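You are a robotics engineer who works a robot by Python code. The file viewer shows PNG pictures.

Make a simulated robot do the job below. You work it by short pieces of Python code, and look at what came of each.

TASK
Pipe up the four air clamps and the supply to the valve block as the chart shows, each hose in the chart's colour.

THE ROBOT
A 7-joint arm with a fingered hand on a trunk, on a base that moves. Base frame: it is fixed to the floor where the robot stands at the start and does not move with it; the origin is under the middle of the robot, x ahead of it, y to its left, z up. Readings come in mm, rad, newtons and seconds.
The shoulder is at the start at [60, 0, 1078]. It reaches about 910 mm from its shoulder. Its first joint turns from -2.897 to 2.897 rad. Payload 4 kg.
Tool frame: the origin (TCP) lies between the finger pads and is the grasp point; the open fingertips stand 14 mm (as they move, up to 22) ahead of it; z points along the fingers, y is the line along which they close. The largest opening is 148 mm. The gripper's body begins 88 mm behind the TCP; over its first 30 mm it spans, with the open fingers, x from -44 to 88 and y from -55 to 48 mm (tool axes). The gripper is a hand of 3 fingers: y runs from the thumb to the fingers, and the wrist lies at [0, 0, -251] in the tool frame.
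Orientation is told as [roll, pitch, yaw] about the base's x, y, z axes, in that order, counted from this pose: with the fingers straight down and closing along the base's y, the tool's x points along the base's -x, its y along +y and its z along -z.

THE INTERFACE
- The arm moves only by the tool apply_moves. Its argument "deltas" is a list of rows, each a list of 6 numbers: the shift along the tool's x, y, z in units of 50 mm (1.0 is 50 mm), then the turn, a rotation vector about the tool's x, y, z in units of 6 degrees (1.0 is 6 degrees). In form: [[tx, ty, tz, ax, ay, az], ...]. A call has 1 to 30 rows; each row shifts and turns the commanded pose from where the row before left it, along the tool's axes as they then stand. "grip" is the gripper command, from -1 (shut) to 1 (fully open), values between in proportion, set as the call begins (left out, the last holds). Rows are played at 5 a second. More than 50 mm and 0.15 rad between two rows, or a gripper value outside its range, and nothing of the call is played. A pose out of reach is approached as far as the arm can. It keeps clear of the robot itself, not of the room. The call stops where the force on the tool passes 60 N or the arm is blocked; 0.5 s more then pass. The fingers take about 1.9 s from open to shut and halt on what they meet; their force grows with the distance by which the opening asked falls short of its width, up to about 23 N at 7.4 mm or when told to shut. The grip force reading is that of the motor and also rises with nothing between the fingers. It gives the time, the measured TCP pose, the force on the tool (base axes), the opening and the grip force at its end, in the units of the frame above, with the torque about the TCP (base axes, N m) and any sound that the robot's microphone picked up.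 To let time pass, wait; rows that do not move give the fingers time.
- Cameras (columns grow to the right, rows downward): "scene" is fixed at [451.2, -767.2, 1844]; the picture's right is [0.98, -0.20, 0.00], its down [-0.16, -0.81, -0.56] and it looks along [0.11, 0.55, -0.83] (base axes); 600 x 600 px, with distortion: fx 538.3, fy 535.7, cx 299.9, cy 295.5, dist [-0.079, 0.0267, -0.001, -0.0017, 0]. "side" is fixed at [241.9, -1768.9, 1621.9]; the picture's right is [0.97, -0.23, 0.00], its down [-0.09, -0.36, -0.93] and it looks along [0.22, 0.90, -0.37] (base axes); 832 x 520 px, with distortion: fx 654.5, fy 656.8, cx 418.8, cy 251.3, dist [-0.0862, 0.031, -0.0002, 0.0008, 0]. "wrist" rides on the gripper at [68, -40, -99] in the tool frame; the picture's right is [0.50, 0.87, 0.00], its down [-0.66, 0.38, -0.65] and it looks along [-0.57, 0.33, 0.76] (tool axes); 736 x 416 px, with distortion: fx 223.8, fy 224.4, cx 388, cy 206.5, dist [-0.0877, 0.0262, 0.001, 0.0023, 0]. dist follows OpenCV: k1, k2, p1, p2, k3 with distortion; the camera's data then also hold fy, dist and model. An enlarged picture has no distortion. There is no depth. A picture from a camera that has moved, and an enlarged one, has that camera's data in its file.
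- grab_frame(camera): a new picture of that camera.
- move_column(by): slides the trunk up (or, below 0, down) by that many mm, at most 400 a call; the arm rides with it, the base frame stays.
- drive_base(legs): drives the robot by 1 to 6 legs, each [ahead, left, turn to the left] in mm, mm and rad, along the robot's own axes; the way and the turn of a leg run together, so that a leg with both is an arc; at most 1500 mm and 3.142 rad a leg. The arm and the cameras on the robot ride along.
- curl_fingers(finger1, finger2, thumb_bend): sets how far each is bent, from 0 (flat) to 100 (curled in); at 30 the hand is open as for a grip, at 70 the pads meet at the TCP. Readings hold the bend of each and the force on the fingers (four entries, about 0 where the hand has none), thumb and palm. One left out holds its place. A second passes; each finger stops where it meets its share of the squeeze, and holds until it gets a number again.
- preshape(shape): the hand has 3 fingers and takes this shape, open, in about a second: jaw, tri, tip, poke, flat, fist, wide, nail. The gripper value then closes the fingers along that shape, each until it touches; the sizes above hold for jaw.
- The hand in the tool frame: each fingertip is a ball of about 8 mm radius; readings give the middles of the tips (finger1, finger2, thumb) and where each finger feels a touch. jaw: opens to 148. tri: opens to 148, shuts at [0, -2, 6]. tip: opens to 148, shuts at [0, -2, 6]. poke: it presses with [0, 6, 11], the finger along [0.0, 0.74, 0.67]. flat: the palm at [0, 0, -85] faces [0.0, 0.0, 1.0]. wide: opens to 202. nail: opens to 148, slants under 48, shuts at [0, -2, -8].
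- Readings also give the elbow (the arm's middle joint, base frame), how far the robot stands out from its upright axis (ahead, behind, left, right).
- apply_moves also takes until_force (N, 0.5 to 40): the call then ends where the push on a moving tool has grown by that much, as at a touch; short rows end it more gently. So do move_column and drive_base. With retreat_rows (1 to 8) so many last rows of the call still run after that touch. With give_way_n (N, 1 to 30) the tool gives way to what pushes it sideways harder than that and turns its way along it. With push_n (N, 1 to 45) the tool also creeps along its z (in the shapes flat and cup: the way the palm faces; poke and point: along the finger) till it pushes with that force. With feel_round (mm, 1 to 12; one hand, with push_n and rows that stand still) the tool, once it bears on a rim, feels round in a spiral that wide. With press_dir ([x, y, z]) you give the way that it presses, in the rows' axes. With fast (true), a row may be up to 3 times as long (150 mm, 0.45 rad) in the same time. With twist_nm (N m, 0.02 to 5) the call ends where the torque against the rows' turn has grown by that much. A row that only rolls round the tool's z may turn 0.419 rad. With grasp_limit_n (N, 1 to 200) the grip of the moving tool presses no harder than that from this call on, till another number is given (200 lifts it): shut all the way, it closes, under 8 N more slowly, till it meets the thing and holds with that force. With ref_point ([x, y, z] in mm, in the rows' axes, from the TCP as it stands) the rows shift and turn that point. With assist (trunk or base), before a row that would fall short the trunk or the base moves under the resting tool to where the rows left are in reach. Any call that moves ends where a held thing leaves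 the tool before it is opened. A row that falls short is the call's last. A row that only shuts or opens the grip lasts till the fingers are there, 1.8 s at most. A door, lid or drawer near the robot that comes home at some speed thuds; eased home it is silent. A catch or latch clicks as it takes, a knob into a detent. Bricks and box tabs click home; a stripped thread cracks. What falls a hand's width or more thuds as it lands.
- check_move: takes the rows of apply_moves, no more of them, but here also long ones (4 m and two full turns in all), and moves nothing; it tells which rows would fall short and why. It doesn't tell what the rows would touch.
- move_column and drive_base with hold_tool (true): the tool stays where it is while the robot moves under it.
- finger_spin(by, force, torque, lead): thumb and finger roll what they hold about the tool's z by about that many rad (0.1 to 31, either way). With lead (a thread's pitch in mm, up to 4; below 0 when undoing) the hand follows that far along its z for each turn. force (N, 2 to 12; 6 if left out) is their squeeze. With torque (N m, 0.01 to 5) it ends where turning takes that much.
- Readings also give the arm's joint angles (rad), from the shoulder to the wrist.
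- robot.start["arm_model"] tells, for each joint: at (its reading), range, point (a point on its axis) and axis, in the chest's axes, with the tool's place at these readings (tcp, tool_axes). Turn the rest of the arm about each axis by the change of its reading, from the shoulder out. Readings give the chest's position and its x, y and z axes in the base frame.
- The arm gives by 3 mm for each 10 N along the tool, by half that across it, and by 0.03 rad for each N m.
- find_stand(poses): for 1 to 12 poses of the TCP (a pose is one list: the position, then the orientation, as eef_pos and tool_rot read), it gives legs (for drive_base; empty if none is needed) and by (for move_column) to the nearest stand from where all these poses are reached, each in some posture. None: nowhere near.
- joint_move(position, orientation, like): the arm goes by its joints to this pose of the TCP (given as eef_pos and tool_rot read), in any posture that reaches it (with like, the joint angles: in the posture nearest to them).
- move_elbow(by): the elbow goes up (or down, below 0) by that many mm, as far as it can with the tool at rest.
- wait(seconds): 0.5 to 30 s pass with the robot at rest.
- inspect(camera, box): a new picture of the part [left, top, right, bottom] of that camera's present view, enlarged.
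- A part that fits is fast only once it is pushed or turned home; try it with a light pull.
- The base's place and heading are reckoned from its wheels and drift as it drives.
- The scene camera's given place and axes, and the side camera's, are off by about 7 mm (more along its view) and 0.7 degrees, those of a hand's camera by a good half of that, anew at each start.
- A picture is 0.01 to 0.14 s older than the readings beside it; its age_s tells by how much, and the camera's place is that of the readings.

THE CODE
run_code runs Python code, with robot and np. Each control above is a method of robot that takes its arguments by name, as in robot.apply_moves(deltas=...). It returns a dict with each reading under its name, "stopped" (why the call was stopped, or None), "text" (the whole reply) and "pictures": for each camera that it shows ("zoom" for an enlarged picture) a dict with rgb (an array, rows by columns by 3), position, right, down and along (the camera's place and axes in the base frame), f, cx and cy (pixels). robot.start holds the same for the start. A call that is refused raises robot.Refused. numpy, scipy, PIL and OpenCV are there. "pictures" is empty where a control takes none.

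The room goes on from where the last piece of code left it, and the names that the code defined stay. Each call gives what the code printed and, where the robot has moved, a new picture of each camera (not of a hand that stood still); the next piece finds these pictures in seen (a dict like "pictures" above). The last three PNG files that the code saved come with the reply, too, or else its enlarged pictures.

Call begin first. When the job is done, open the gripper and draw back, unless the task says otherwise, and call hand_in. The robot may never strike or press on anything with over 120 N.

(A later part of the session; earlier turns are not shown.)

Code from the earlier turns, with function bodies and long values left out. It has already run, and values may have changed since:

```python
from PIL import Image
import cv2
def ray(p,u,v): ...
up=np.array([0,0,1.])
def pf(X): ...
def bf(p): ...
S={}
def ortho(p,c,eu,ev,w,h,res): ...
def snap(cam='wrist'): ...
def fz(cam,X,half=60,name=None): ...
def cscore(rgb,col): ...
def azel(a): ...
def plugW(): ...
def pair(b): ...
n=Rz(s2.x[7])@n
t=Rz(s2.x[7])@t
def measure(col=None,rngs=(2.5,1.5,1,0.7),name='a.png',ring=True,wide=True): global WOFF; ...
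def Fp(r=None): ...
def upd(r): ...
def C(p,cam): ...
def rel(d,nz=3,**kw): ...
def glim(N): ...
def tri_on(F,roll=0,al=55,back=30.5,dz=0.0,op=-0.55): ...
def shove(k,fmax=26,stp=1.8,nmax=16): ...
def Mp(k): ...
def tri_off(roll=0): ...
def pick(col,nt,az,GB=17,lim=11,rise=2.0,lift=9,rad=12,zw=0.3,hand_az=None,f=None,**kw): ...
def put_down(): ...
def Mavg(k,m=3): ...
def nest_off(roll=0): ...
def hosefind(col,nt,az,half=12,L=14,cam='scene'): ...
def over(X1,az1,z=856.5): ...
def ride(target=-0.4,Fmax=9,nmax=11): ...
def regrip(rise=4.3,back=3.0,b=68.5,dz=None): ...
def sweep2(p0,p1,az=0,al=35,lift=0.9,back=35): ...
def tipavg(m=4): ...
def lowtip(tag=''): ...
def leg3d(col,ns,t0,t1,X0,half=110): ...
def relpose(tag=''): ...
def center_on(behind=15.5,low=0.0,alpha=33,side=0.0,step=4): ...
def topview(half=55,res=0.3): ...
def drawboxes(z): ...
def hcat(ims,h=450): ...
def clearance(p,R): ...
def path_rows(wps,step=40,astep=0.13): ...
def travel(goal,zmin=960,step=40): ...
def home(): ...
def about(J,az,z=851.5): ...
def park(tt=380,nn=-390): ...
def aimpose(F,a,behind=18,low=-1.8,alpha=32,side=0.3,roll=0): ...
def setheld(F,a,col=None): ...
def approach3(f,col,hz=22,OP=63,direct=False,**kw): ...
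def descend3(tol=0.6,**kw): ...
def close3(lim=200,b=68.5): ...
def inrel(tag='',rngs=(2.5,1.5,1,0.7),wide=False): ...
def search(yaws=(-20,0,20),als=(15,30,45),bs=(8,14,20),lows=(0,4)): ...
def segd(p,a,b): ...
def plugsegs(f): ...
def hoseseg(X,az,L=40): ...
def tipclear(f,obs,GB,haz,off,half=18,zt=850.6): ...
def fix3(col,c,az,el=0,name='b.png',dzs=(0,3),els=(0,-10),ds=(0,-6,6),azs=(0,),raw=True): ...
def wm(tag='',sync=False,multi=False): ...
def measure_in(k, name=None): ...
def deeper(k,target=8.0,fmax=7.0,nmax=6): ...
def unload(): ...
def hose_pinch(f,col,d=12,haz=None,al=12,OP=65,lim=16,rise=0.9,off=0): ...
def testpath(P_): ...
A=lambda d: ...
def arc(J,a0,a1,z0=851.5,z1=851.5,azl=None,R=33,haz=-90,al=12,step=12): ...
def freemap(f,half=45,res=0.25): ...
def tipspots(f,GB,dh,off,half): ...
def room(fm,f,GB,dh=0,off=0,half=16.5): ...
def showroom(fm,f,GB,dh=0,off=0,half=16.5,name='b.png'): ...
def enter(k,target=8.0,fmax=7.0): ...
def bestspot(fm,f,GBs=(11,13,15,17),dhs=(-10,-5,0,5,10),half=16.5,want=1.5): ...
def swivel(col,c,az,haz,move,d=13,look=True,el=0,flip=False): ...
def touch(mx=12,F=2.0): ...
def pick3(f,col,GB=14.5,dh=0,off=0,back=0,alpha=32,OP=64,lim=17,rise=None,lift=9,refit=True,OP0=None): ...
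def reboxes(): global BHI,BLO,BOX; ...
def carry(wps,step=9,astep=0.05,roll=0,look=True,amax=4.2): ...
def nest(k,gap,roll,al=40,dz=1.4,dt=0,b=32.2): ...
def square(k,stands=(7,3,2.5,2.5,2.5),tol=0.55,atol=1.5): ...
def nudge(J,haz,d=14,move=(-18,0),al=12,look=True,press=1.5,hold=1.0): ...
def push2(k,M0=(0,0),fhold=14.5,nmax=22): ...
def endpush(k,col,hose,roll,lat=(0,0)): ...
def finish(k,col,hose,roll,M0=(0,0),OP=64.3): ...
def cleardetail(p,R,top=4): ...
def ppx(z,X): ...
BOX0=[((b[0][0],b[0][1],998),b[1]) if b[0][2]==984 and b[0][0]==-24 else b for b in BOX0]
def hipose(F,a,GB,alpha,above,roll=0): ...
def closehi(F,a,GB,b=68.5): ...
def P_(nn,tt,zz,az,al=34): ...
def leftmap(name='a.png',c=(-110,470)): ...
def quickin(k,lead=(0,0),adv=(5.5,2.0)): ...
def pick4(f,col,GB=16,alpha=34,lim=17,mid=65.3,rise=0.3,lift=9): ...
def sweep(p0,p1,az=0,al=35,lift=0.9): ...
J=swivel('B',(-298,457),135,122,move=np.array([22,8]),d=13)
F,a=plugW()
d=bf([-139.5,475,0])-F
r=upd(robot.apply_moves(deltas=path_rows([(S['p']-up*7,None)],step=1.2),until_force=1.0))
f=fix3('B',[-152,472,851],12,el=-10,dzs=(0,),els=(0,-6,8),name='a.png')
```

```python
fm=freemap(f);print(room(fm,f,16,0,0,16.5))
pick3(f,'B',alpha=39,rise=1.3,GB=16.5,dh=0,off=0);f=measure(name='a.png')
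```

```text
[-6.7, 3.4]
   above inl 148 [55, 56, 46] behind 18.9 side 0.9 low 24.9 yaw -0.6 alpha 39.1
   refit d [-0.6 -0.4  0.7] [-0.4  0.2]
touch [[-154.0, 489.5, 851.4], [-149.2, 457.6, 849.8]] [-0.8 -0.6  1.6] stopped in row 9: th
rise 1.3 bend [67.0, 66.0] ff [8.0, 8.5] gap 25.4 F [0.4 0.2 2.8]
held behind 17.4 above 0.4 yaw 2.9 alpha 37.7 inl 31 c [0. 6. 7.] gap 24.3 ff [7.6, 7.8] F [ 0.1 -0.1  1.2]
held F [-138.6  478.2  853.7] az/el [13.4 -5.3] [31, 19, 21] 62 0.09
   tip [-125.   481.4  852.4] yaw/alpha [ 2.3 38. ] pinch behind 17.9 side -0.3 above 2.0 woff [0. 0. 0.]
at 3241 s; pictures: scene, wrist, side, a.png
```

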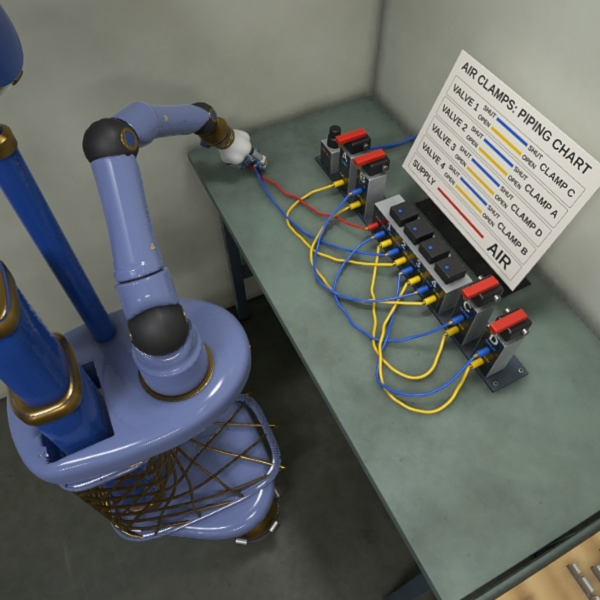

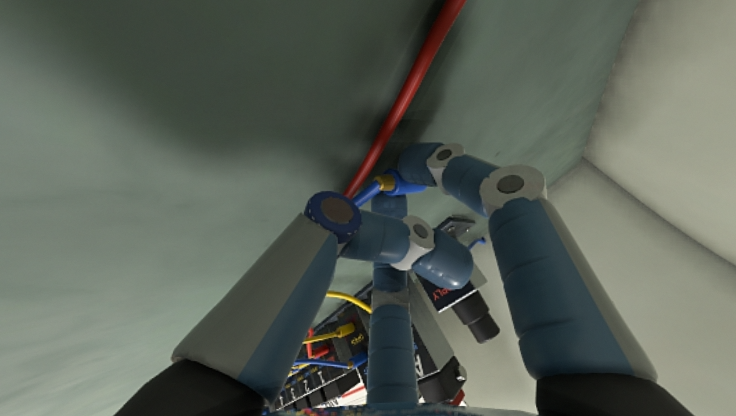

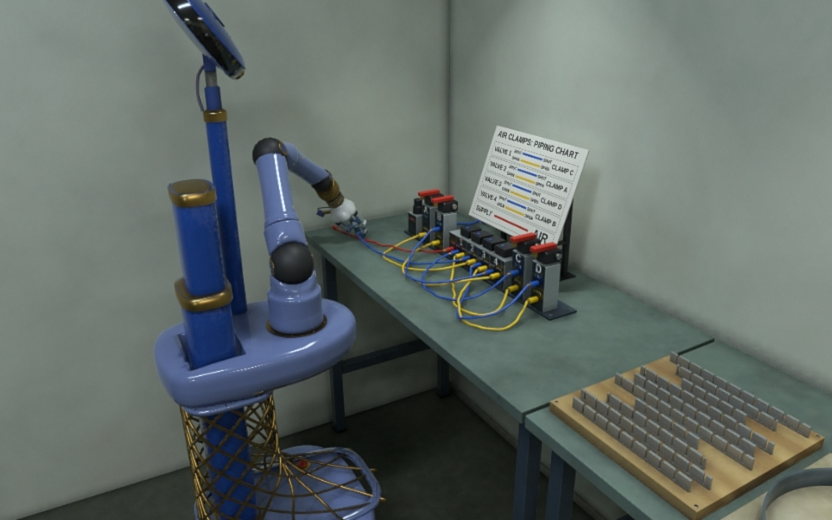

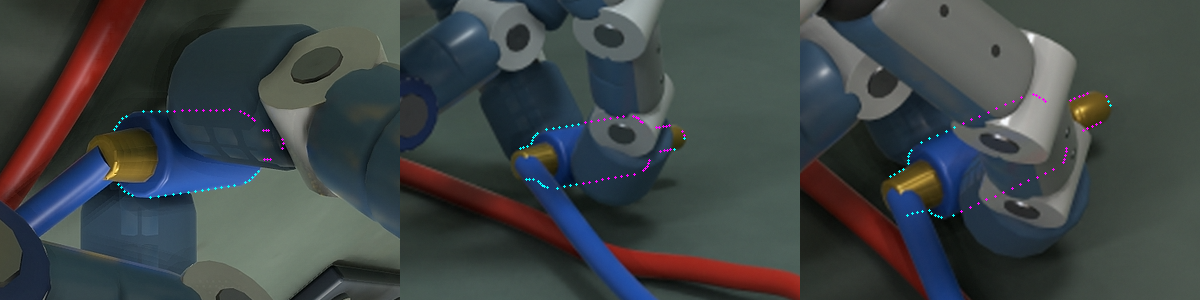

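```python
carry([(-128,465,895,10),(-98,420,915,5),(-68,360,928,0),(-45,292,930,0),(-25,290.7,924.5,0)],amax=3.3,step=10)
leftmap(c=(-110,330))
```

```text
[-128, 465, 895, 10] behind 17.6 above 0.2 yaw 4.8 alpha 37.2 inl 25 c [0. 6. 7.] gap 24.3 ff [7.6, 7.6] F [-0.1  0.   0.3]
[-98, 420, 915, 5] behind 17.0 above 0.0 yaw 2.0 alpha 38.5 inl 29 c [0. 6. 7.] gap 24.3 ff [7.7, 7.6] F [ 0.7  0.7 -0.9]
[-68, 360, 928, 0] behind 17.0 above 0.2 yaw 0.1 alpha 38.8 inl 29 c [0. 6. 7.] gap 24.3 ff [7.7, 7.6] F [-0.4  0.3 -0.1]
[-45, 292, 930, 0] behind 18.0 above 0.7 yaw 4.3 alpha 37.3 inl 24 c [0. 6. 7.] gap 24.3 ff [7.5, 7.6] F [ 1.1  0.2 -0.3]
[-25, 291, 924, 0] behind 17.9 above 0.7 yaw 3.1 alpha 38.0 inl 27 c [0. 6. 7.] gap 24.3 ff [7.6, 7.6] F [-0.2  0.3 -0.2]
at 3249 s; pictures: scene, wrist, side, a.png
```

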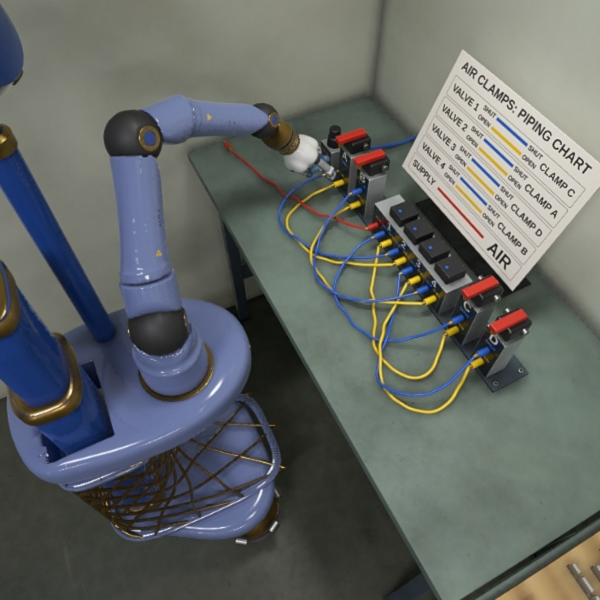

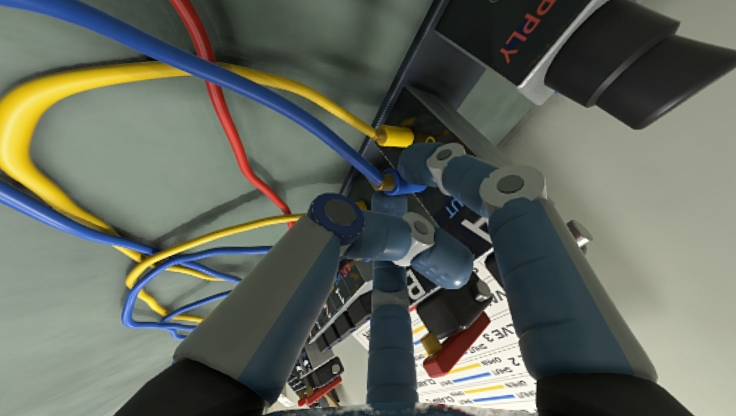

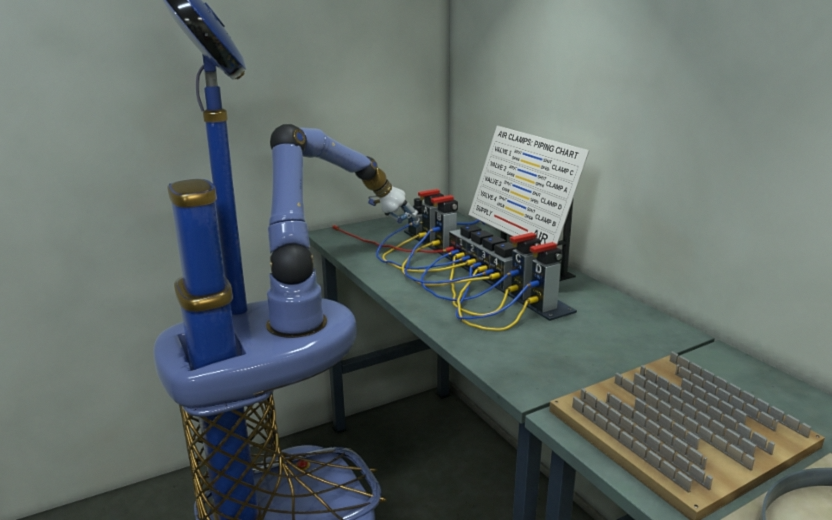

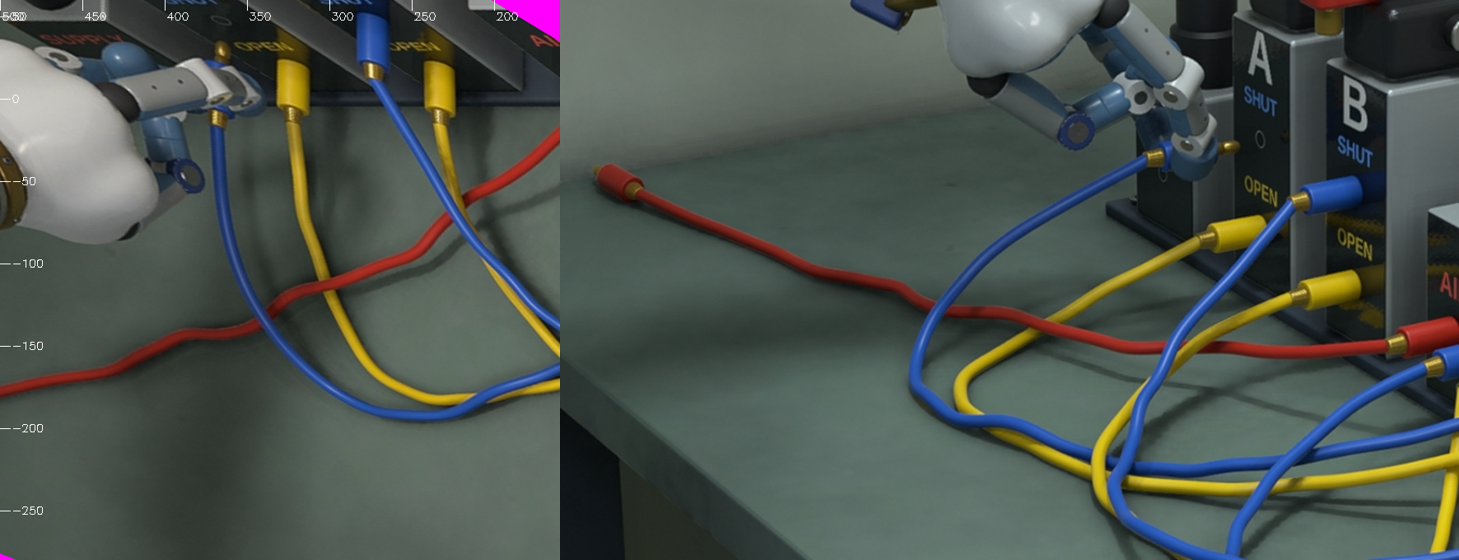

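```python
dep=enter('AS',target=8.4,fmax=8)
```

```text
held F [-25.4 291.2 922.5] az/el [-2.5 -1.3] [29, 39, 33] 92 0.1
   tip [-11.4 290.6 922.2] yaw/alpha [ 2.  38.2] pinch behind 17.9 side 0.2 above 1.3 woff [0. 0. 0.]
   err [-11.4  -0.1  -1.8]
held F [-17.2 290.2 924.3] az/el [ 0.1 -0.2] [29, 35, 32] 89 0.09
   tip [ -3.2 290.2 924.2] yaw/alpha [ 1.8 38.6] pinch behind 18.7 side -0.9 above 2.2 woff [0. 0. 0.]
   err [-3.2 -0.5  0.2]
   depth 3.0 az -0.0 el -2.1 inl 74 F [-0.5  0.1 -0.7] ff [7.5, 7.5] tips [[-30.0, 11.0, 2.0], [-30.0, -13.0, 3.0]]
   depth 3.9 az -0.4 el 0.0 inl 81 F [-2.1  0.  -0.1] ff [7.7, 7.7] tips [[-29.0, 12.0, 3.0], [-29.0, -13.0, 2.0]]
   depth 4.4 az 0.4 el -1.5 inl 87 F [-2.7  0.4  0.2] ff [7.8, 7.6] tips [[-27.0, 12.0, 3.0], [-27.0, -13.0, 2.0]]
   depth 5.0 az 0.1 el 0.8 inl 83 F [-3.6  0.3  0.4] ff [8.0, 7.9] tips [[-26.0, 10.0, 2.0], [-26.0, -13.0, 1.0]]
   depth 7.2 az 0.6 el 0.3 inl 73 F [-2.7  0.4  0.2] ff [8.2, 7.8] tips [[-25.0, 10.0, 1.0], [-24.0, -13.0, 1.0]]
   depth 8.0 az 0.5 el -0.9 inl 77 F [-3.9  0.2 -0.2] ff [8.1, 7.9] tips [[-24.0, 11.0, 2.0], [-23.0, -13.0, 2.0]]
   depth 8.2 az -0.1 el -1.2 inl 74 F [-5.2 -0.3  0.3] ff [8.0, 8.1] tips [[-23.0, 11.0, 2.0], [-22.0, -13.0, 1.0]]
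   depth 8.7 az 0.1 el -0.1 inl 77 F [-6.5  0.3  0.4] ff [8.4, 8.3] tips [[-22.0, 11.0, 0.0], [-24.0, -14.0, 0.0]]
at 3259 s; pictures: scene, wrist, side, 5647_zoom.png, 5648_zoom.png, 5649_zoom.png
```

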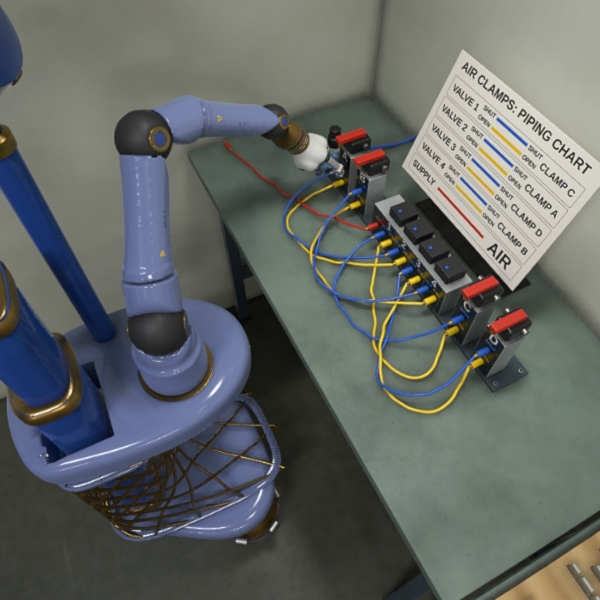

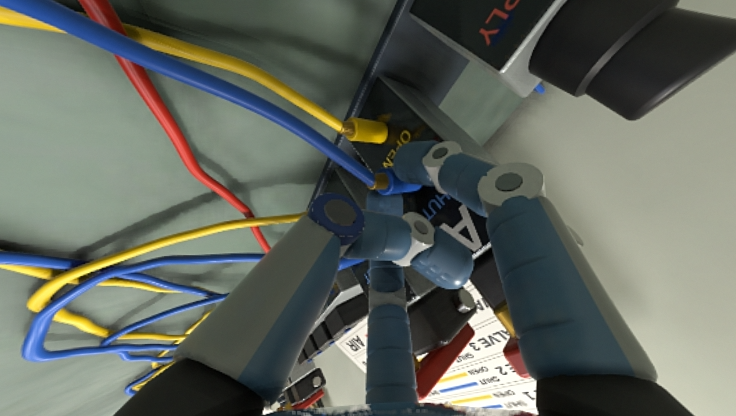

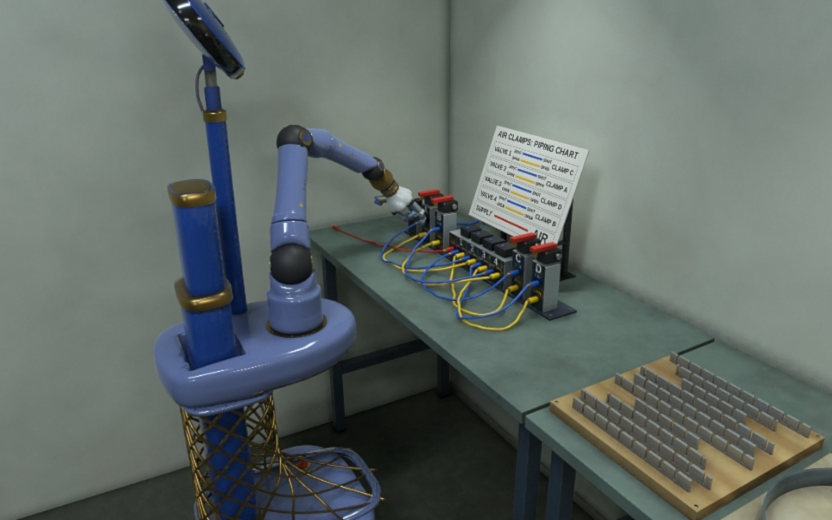

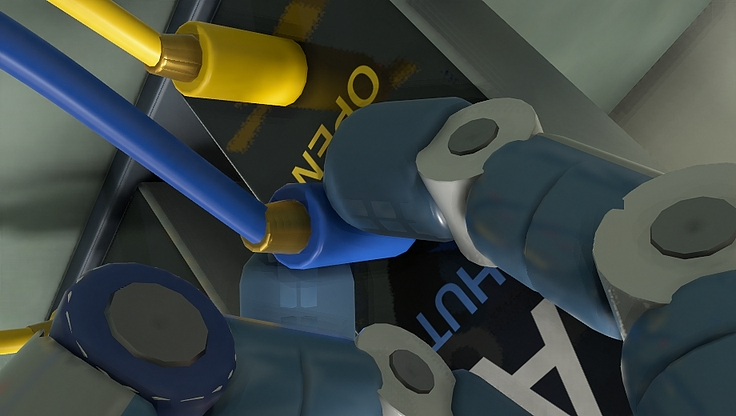

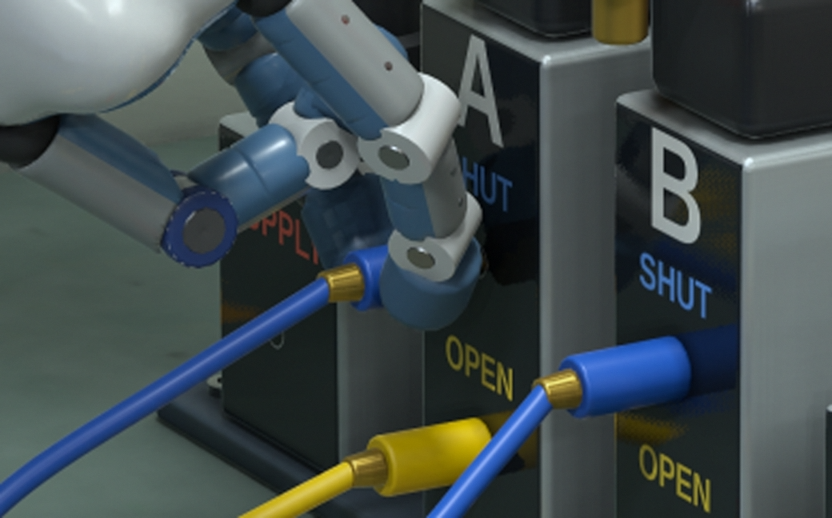

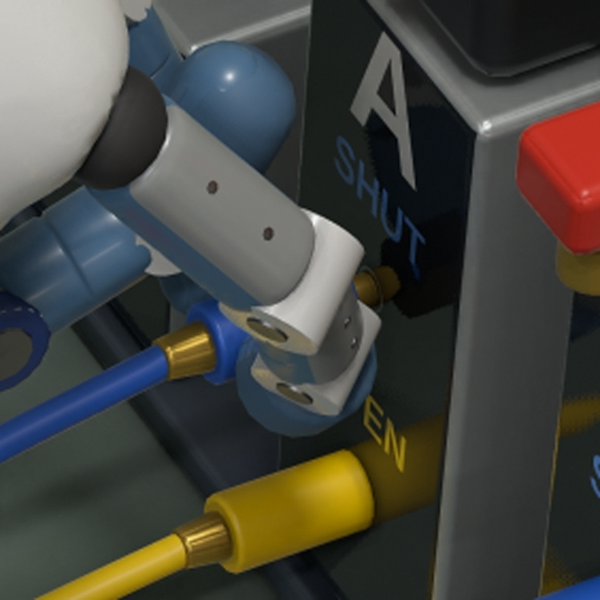

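```python
def finish(k,col,hose,roll,OP=64.3,dz=1.4):
    unload();S['holding']=False;pair(OP);glim(200);dep,az,el=measure_in(k)
    if dep<5.5: raise RuntimeError('came out')
    F,a=plugW();nest(k,13.9-dep,roll,dz=dz-max(0,el-1)*0.6)
    if min(S['r']['finger forces'][:2])<3: pair(70);rel(up*0.001,nz=2)
    setheld(F,a);dep,az,el=measure_in(k)
    if dep<5.0 or min(S['r']['finger forces'][:2])<2.5 or Fp()[2]>2.2: measure_in(k,'a.png');raise RuntimeError('bad nest')
    return endpush(k,col,hose,roll,np.clip(np.radians([az,el])*22,-1,1))
finish('AS','B','B1',0,dz=0.2)
```

```text
unloaded [ 0.1  0.1 -0.1]
   depth 8.6 az 1.1 el -0.1 inl 85 F [-0.2  0.1 -0.2] ff [0.0, 0.0] tips [[-18.0, 17.0, 4.0], [-20.0, -17.0, 5.0]]
nest tips [[-36.2, 7.4, -0.8], [-36.1, -10.4, -0.7]] F [ 1.  -0.1  0.5] ff [5.6, 5.9]
   depth 8.7 az -0.2 el 2.9 inl 56 F [ 1.  -0.1  0.5] ff [5.6, 5.9] tips [[-36.0, 7.0, -1.0], [-36.0, -10.0, -1.0]]
  x 1.8 F [-1.8  0.9  1. ] Merr [-7. -5.] tips [[-36.0, 8.0, -2.0], [-37.0, -10.0, -0.0]] ff [6.6, 6.0]
  x 3.6 F [-3.9  0.4  1.2] Merr [ 85. -33.] tips [[-38.0, 7.0, -0.0], [-37.0, -10.0, -0.0]] ff [7.0, 6.4]
  x 5.4 F [-5.7  0.3  1.5] Merr [ 68. -39.] tips [[-37.0, 6.0, 0.0], [-36.0, -11.0, -1.0]] ff [7.4, 7.2]
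  x 7.2 F [-9.2  0.3  0.6] Merr [100. -37.] tips [[-35.0, 7.0, 1.0], [-35.0, -11.0, 2.0]] ff [8.0, 8.2]
  !! heard snap at 3273.5
  x 9.0 F [-6.3  0.4  0.7] Merr [ 33. -30.] tips [[-32.0, 8.0, 0.0], [-32.0, -10.0, -0.0]] ff [9.2, 7.7]
  x 10.8 F [-7.   1.1  0.5] Merr [ 12. -12.] tips [[-31.0, 9.0, 1.0], [-31.0, -10.0, -1.0]] ff [9.7, 7.5]
  x 12.6 F [-7.9  2.7  0.9] Merr [ 21. -30.] tips [[-31.0, 8.0, 1.0], [-32.0, -11.0, 1.0]] ff [11.3, 7.5]
True
AS F [  0.5 290.4 923.9] az/el [-1.5  1.3] [53, 53] 84 0.1
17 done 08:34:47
at 3284 s; pictures: scene, wrist, side, a.png, map.png
```

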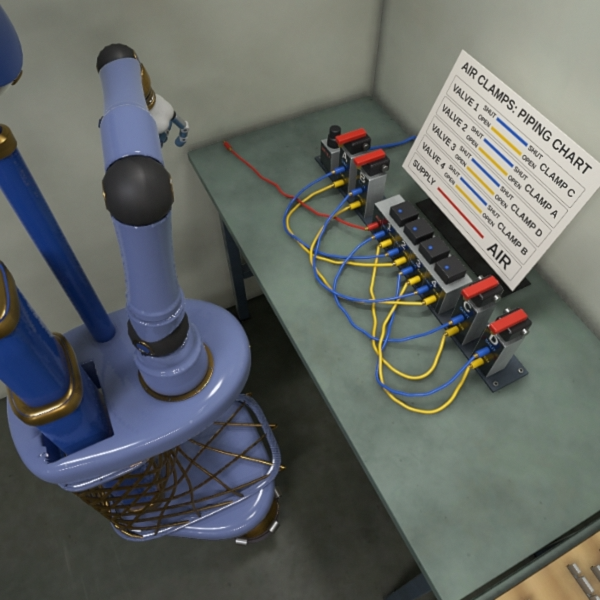

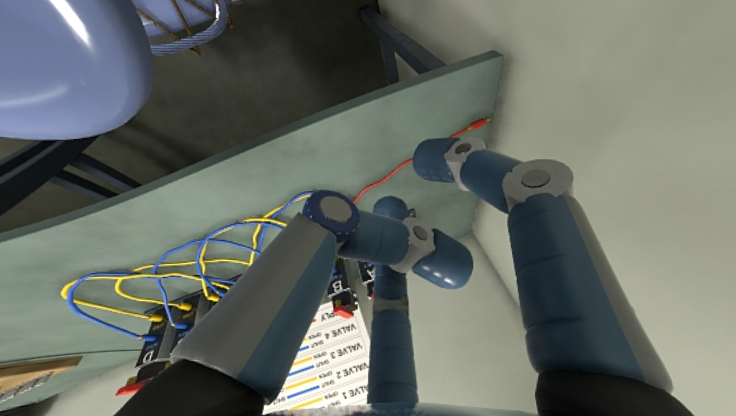

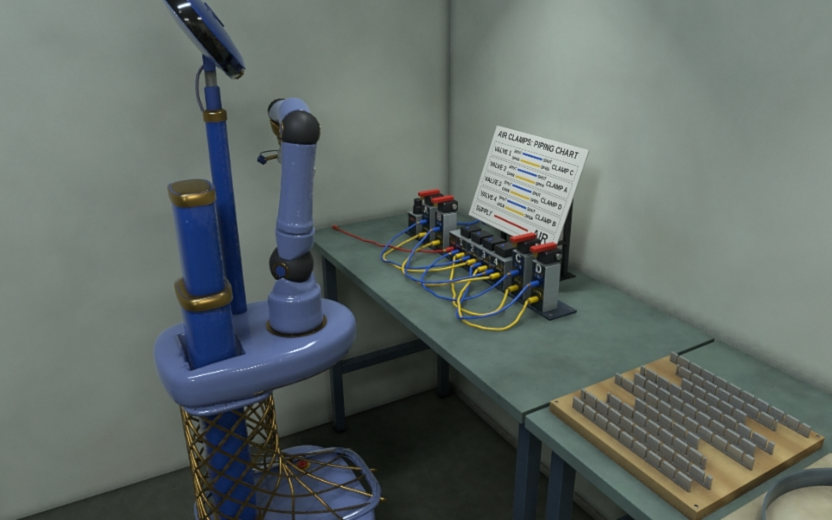

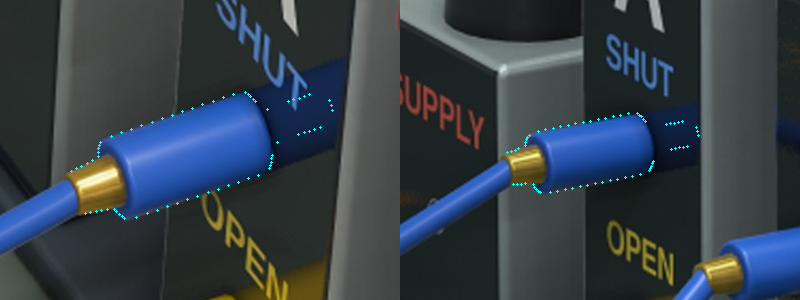

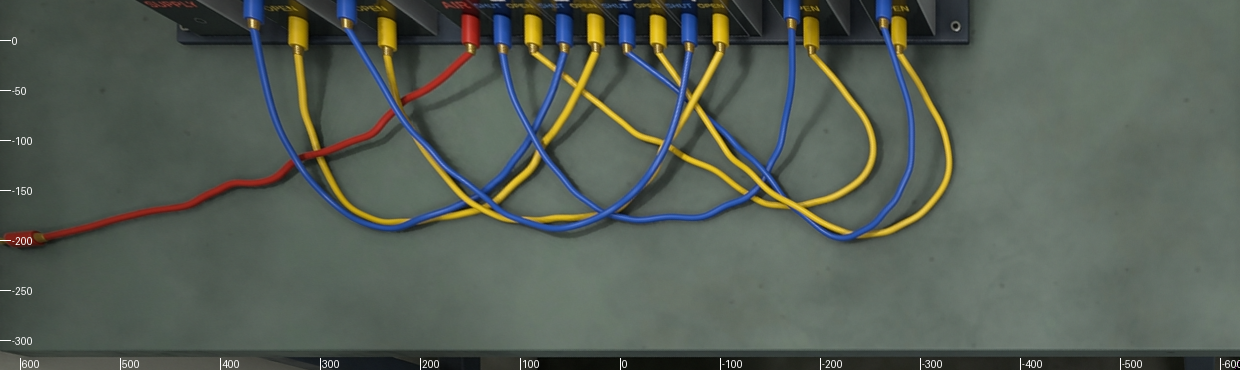

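```python
ps=snap();sc=C(ps,'scene');sd=C(ps,'side')
def rays(c,uv): return c['position'],ray(c,*uv) if ray.__code__.co_argcount==3 else ray(c,uv)
im=np.hstack([cv2.resize(sc['rgb'][0:120,330:430],None,fx=4,fy=4),cv2.resize(sd['rgb'][60:180,400:500],None,fx=4,fy=4)]);Image.fromarray(im).save('a.png')
for c,v,u0,u1 in ((sc,20,360,400),(sc,80,360,400),(sd,20,435,465),(sd,110,435,465)):
    g=c['rgb'][v-3:v+4,u0:u1].mean((0,2));print(v,u0+np.argmin(g))
```

```text
20 361
80 379
20 435
110 463
at 3284 s; pictures: a.png
```

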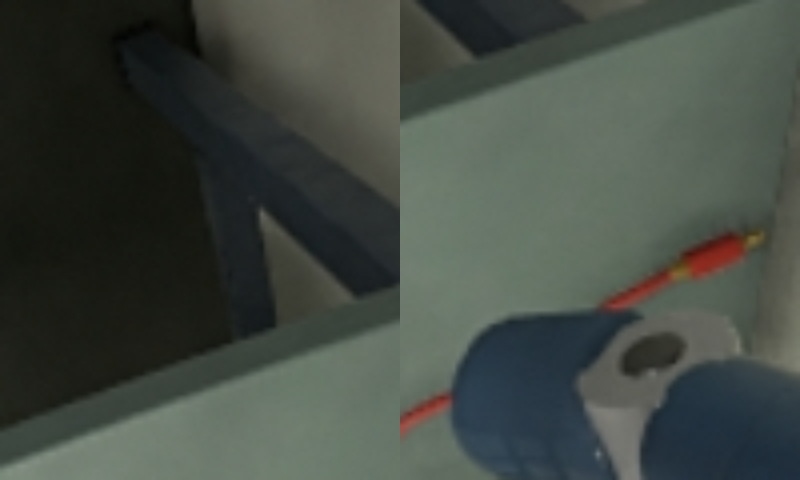

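```python
sd=C(robot.grab_frame(camera='side')['pictures']['side'],'side')
for u in (40,100,150,360,400,425):
    v0=int(520-(u)*0.30);g=sd['rgb'][v0-35:min(520,v0+35),u-2:u+3].mean((1,2));v=v0-35+np.argmin(np.diff(g))+0.5
    o_,d_=ray(sd,u,v);print(u,v,pf(o_-d_*o_[2]/d_[2]).round(0))
```

```text
40 511.5 [-1337.   646.     0.]
100 493.5 [-1140.   644.     0.]
150 477.5 [-966.  648.    0.]
360 411.5 [-114.  651.    0.]
400 398.5 [ 78. 653.   0.]
425 390.5 [203. 653.   0.]
at 3284 s; pictures: none, as the robot has not moved
```

```python
BOX0=BOX0[:-1]+[((-1500,644,0),(600,900,2000))]+BOX0[-1:];reboxes()
f=fix3('R',[-198,595,848],92,dzs=(0,),els=(0,),name='b.png');J=f['F']-35*f['a'];print(pf(J).round(1))
z=fz('scene',J,60);im,X=ortho(z,J*[1,1,0]+up*844.4,-t,-n,100,60,0.2);im=im.copy();cv2.circle(im,(250,150),3,(0,255,255),-1);Image.fromarray(im).save('a.png')
m=cscore(im,'R')>0.12
for dx in (10,15,20,25,30,40):
    col=m[:,250+int(dx/0.2)];print(dx,col.sum()*0.2,round(pf(J)[0]-(np.mean(np.nonzero(col)[0])-150)*0.2,1) if col.any() else None)
```

```text
fix3 F [-200.5  605.   846.9] az/el [94.9 -0.6] [61, 51] 102 0.13
   centre [-199.4  592.   847. ]
[-197.6  570.1  847.2]
10 7.6000000000000005 -193.3
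15 7.6000000000000005 -192.1
20 7.4 -191.0
25 7.6000000000000005 -189.9
30 7.6000000000000005 -188.7
40 7.800000000000001 -186.2
at 3284 s; pictures: b.png, a.png
```

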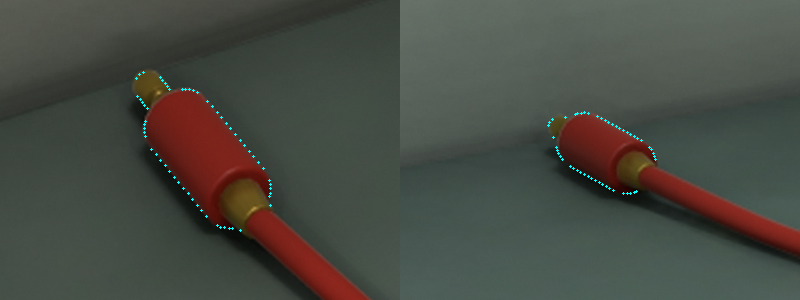

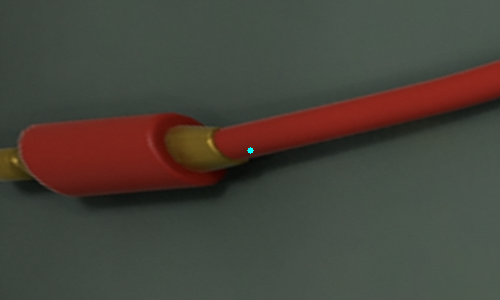

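```python
nudge(bf([-196.3,570,847]),103,d=13,move=(12,-4));park();leftmap('b.png',c=(-150,470))
```

```text
down [[-199.2, 557.1, 850.3], [-183.3, 561.0, 851.1]] [-0.1  0.3  1.2] stopped in row 14: t
   end F [-1.   0.5  1.7]
at 3304 s; pictures: scene, wrist, side, a.png, b.png
```

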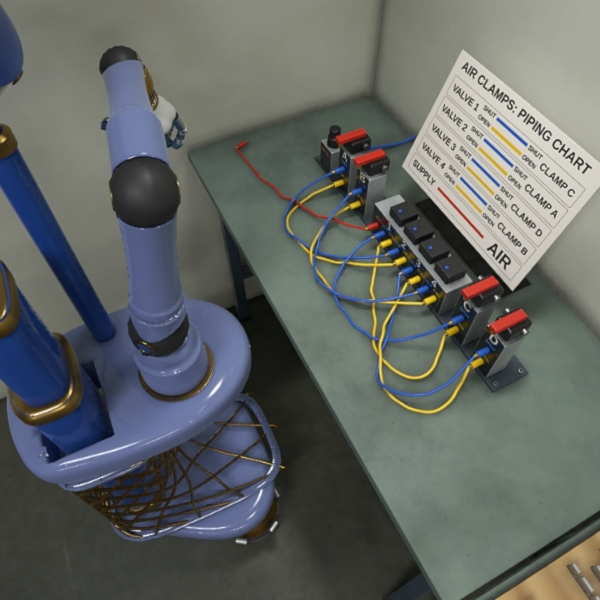

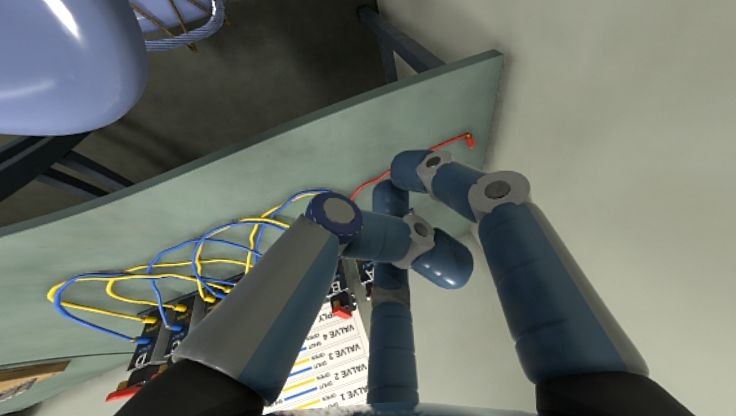

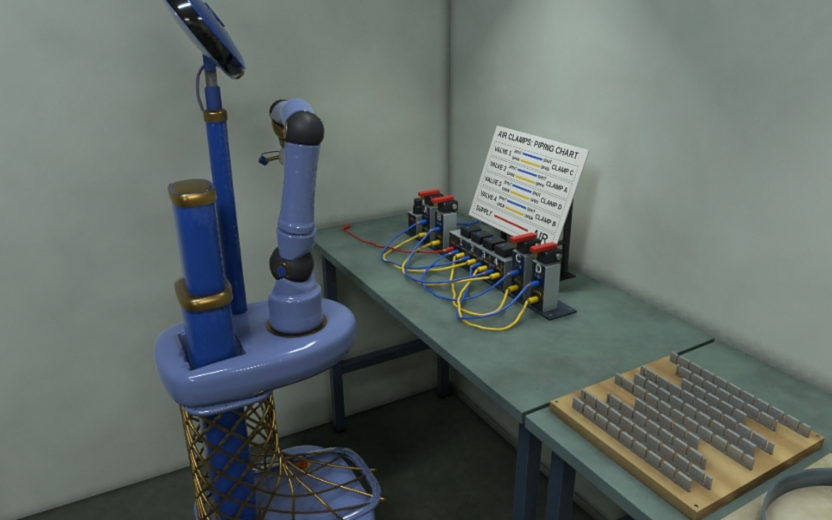

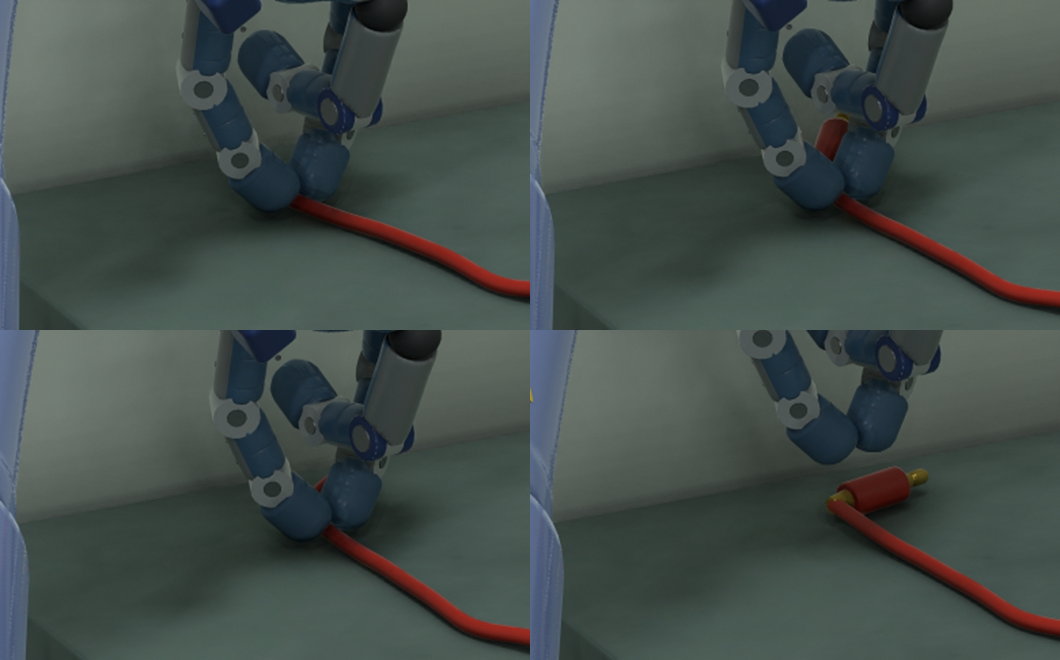

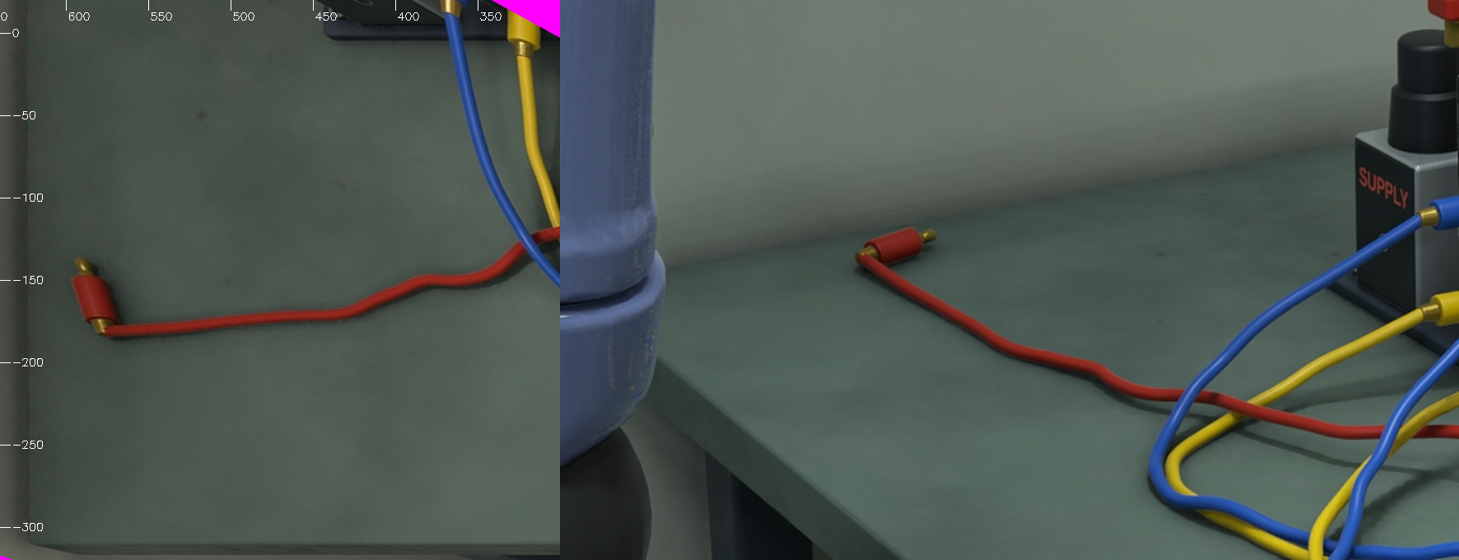

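```python
f=fix3('R',[-163,581,848],19,dzs=(0,),els=(0,),name=None);J=f['F']-35*f['a'];print(pf(J).round(1))
z=fz('scene',J,60);im,X=ortho(z,J*[1,1,0]+up*844.4,-t,-n,100,60,0.2);m=cscore(im,'R')>0.12
ns=[pf(J)[0]-(np.mean(np.nonzero(m[:,250+int(dx/0.2)])[0])-150)*0.2 for dx in (20,30,40)];print(np.round(ns,1))
X1=bf([ns[1]-0.4,pf(J)[1]-30,847]);nudge(X1,95,d=0,move=(-3,-26),look=False,hold=2.8);park();leftmap('b.png',c=(-150,470))
```

```text
fix3 F [-151.2  583.4  847. ] az/el [18.3  0.3] [62, 55] 105 0.11
   centre [-163.6  579.3  846.9]
[-184.4  572.4  846.8]
[-179.6 -179.1 -178.4]
down [[-186.1, 543.0, 849.9], [-173.2, 545.5, 849.9]] [-0.6 -0.1  4.4] stopped in row 14: t
   end F [-1.   2.3  3.5]
at 3324 s; pictures: scene, wrist, side, b.png
```

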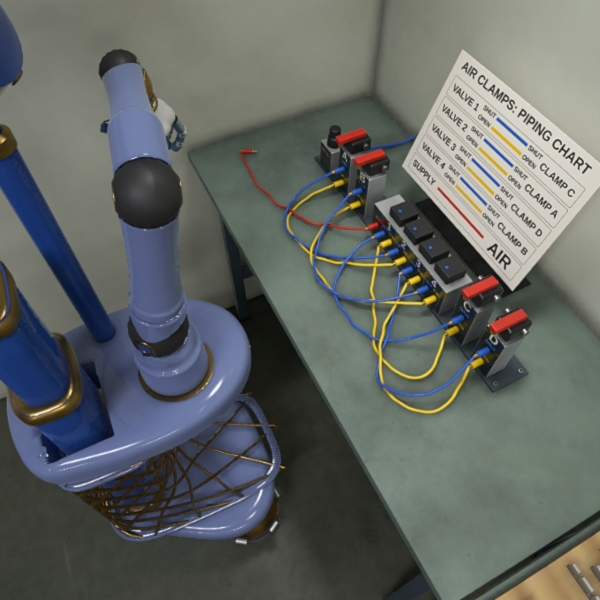

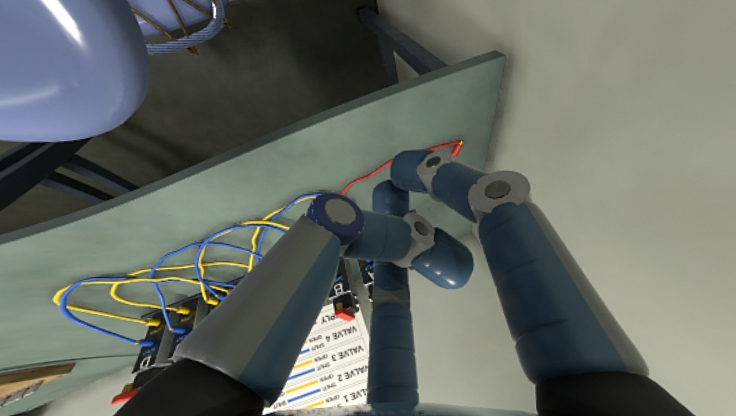

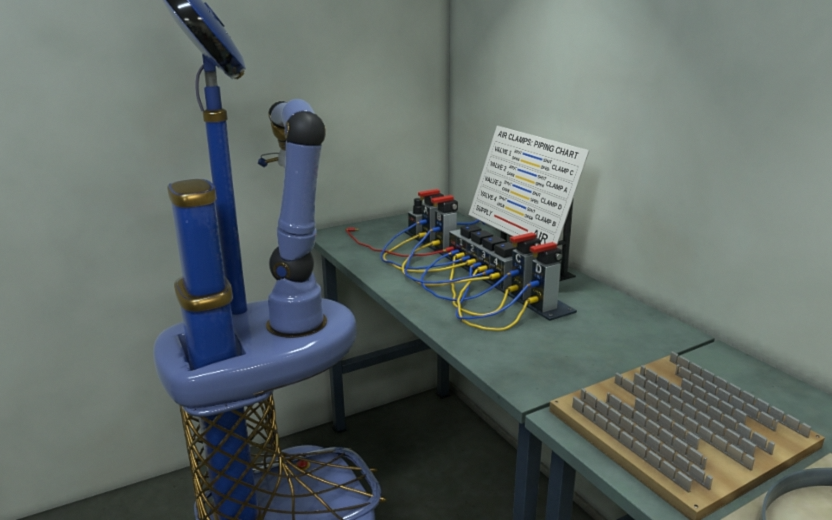

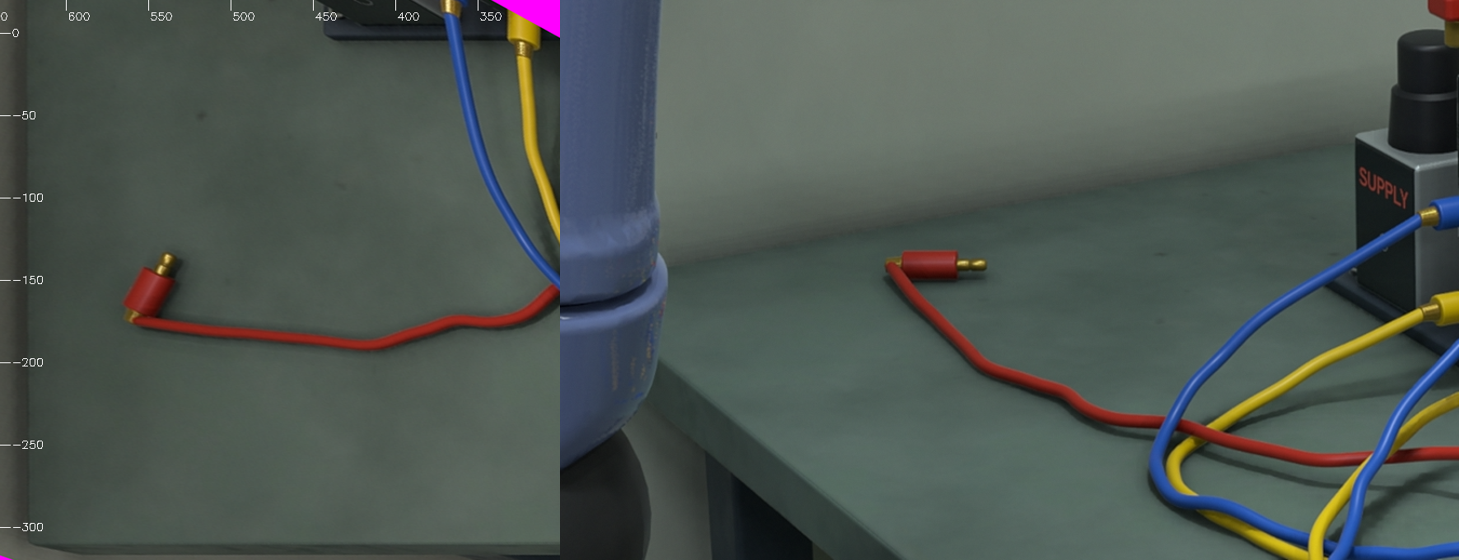

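```python
f=fix3('R',[-159,547,848],-32,dzs=(0,),els=(0,),name=None);J=pf(f['F']-35*f['a'])[:2];az=np.degrees(azel(f['a'])[0]);print(J.round(1))
arc(J,az-32,14,R=34,haz=40,al=20);park();leftmap('b.png',c=(-150,470))
```

```text
fix3 F [-147.1  540.3  847.1] az/el [-30.    0.5] [68, 66] 118 0.1
   centre [-158.4  546.8  847. ]
[-177.4  557.8]
start [-160.2  525.9  851.9] 
end [-147.1  566.1  851.6]
at 3336 s; pictures: scene, wrist, side, b.png
```

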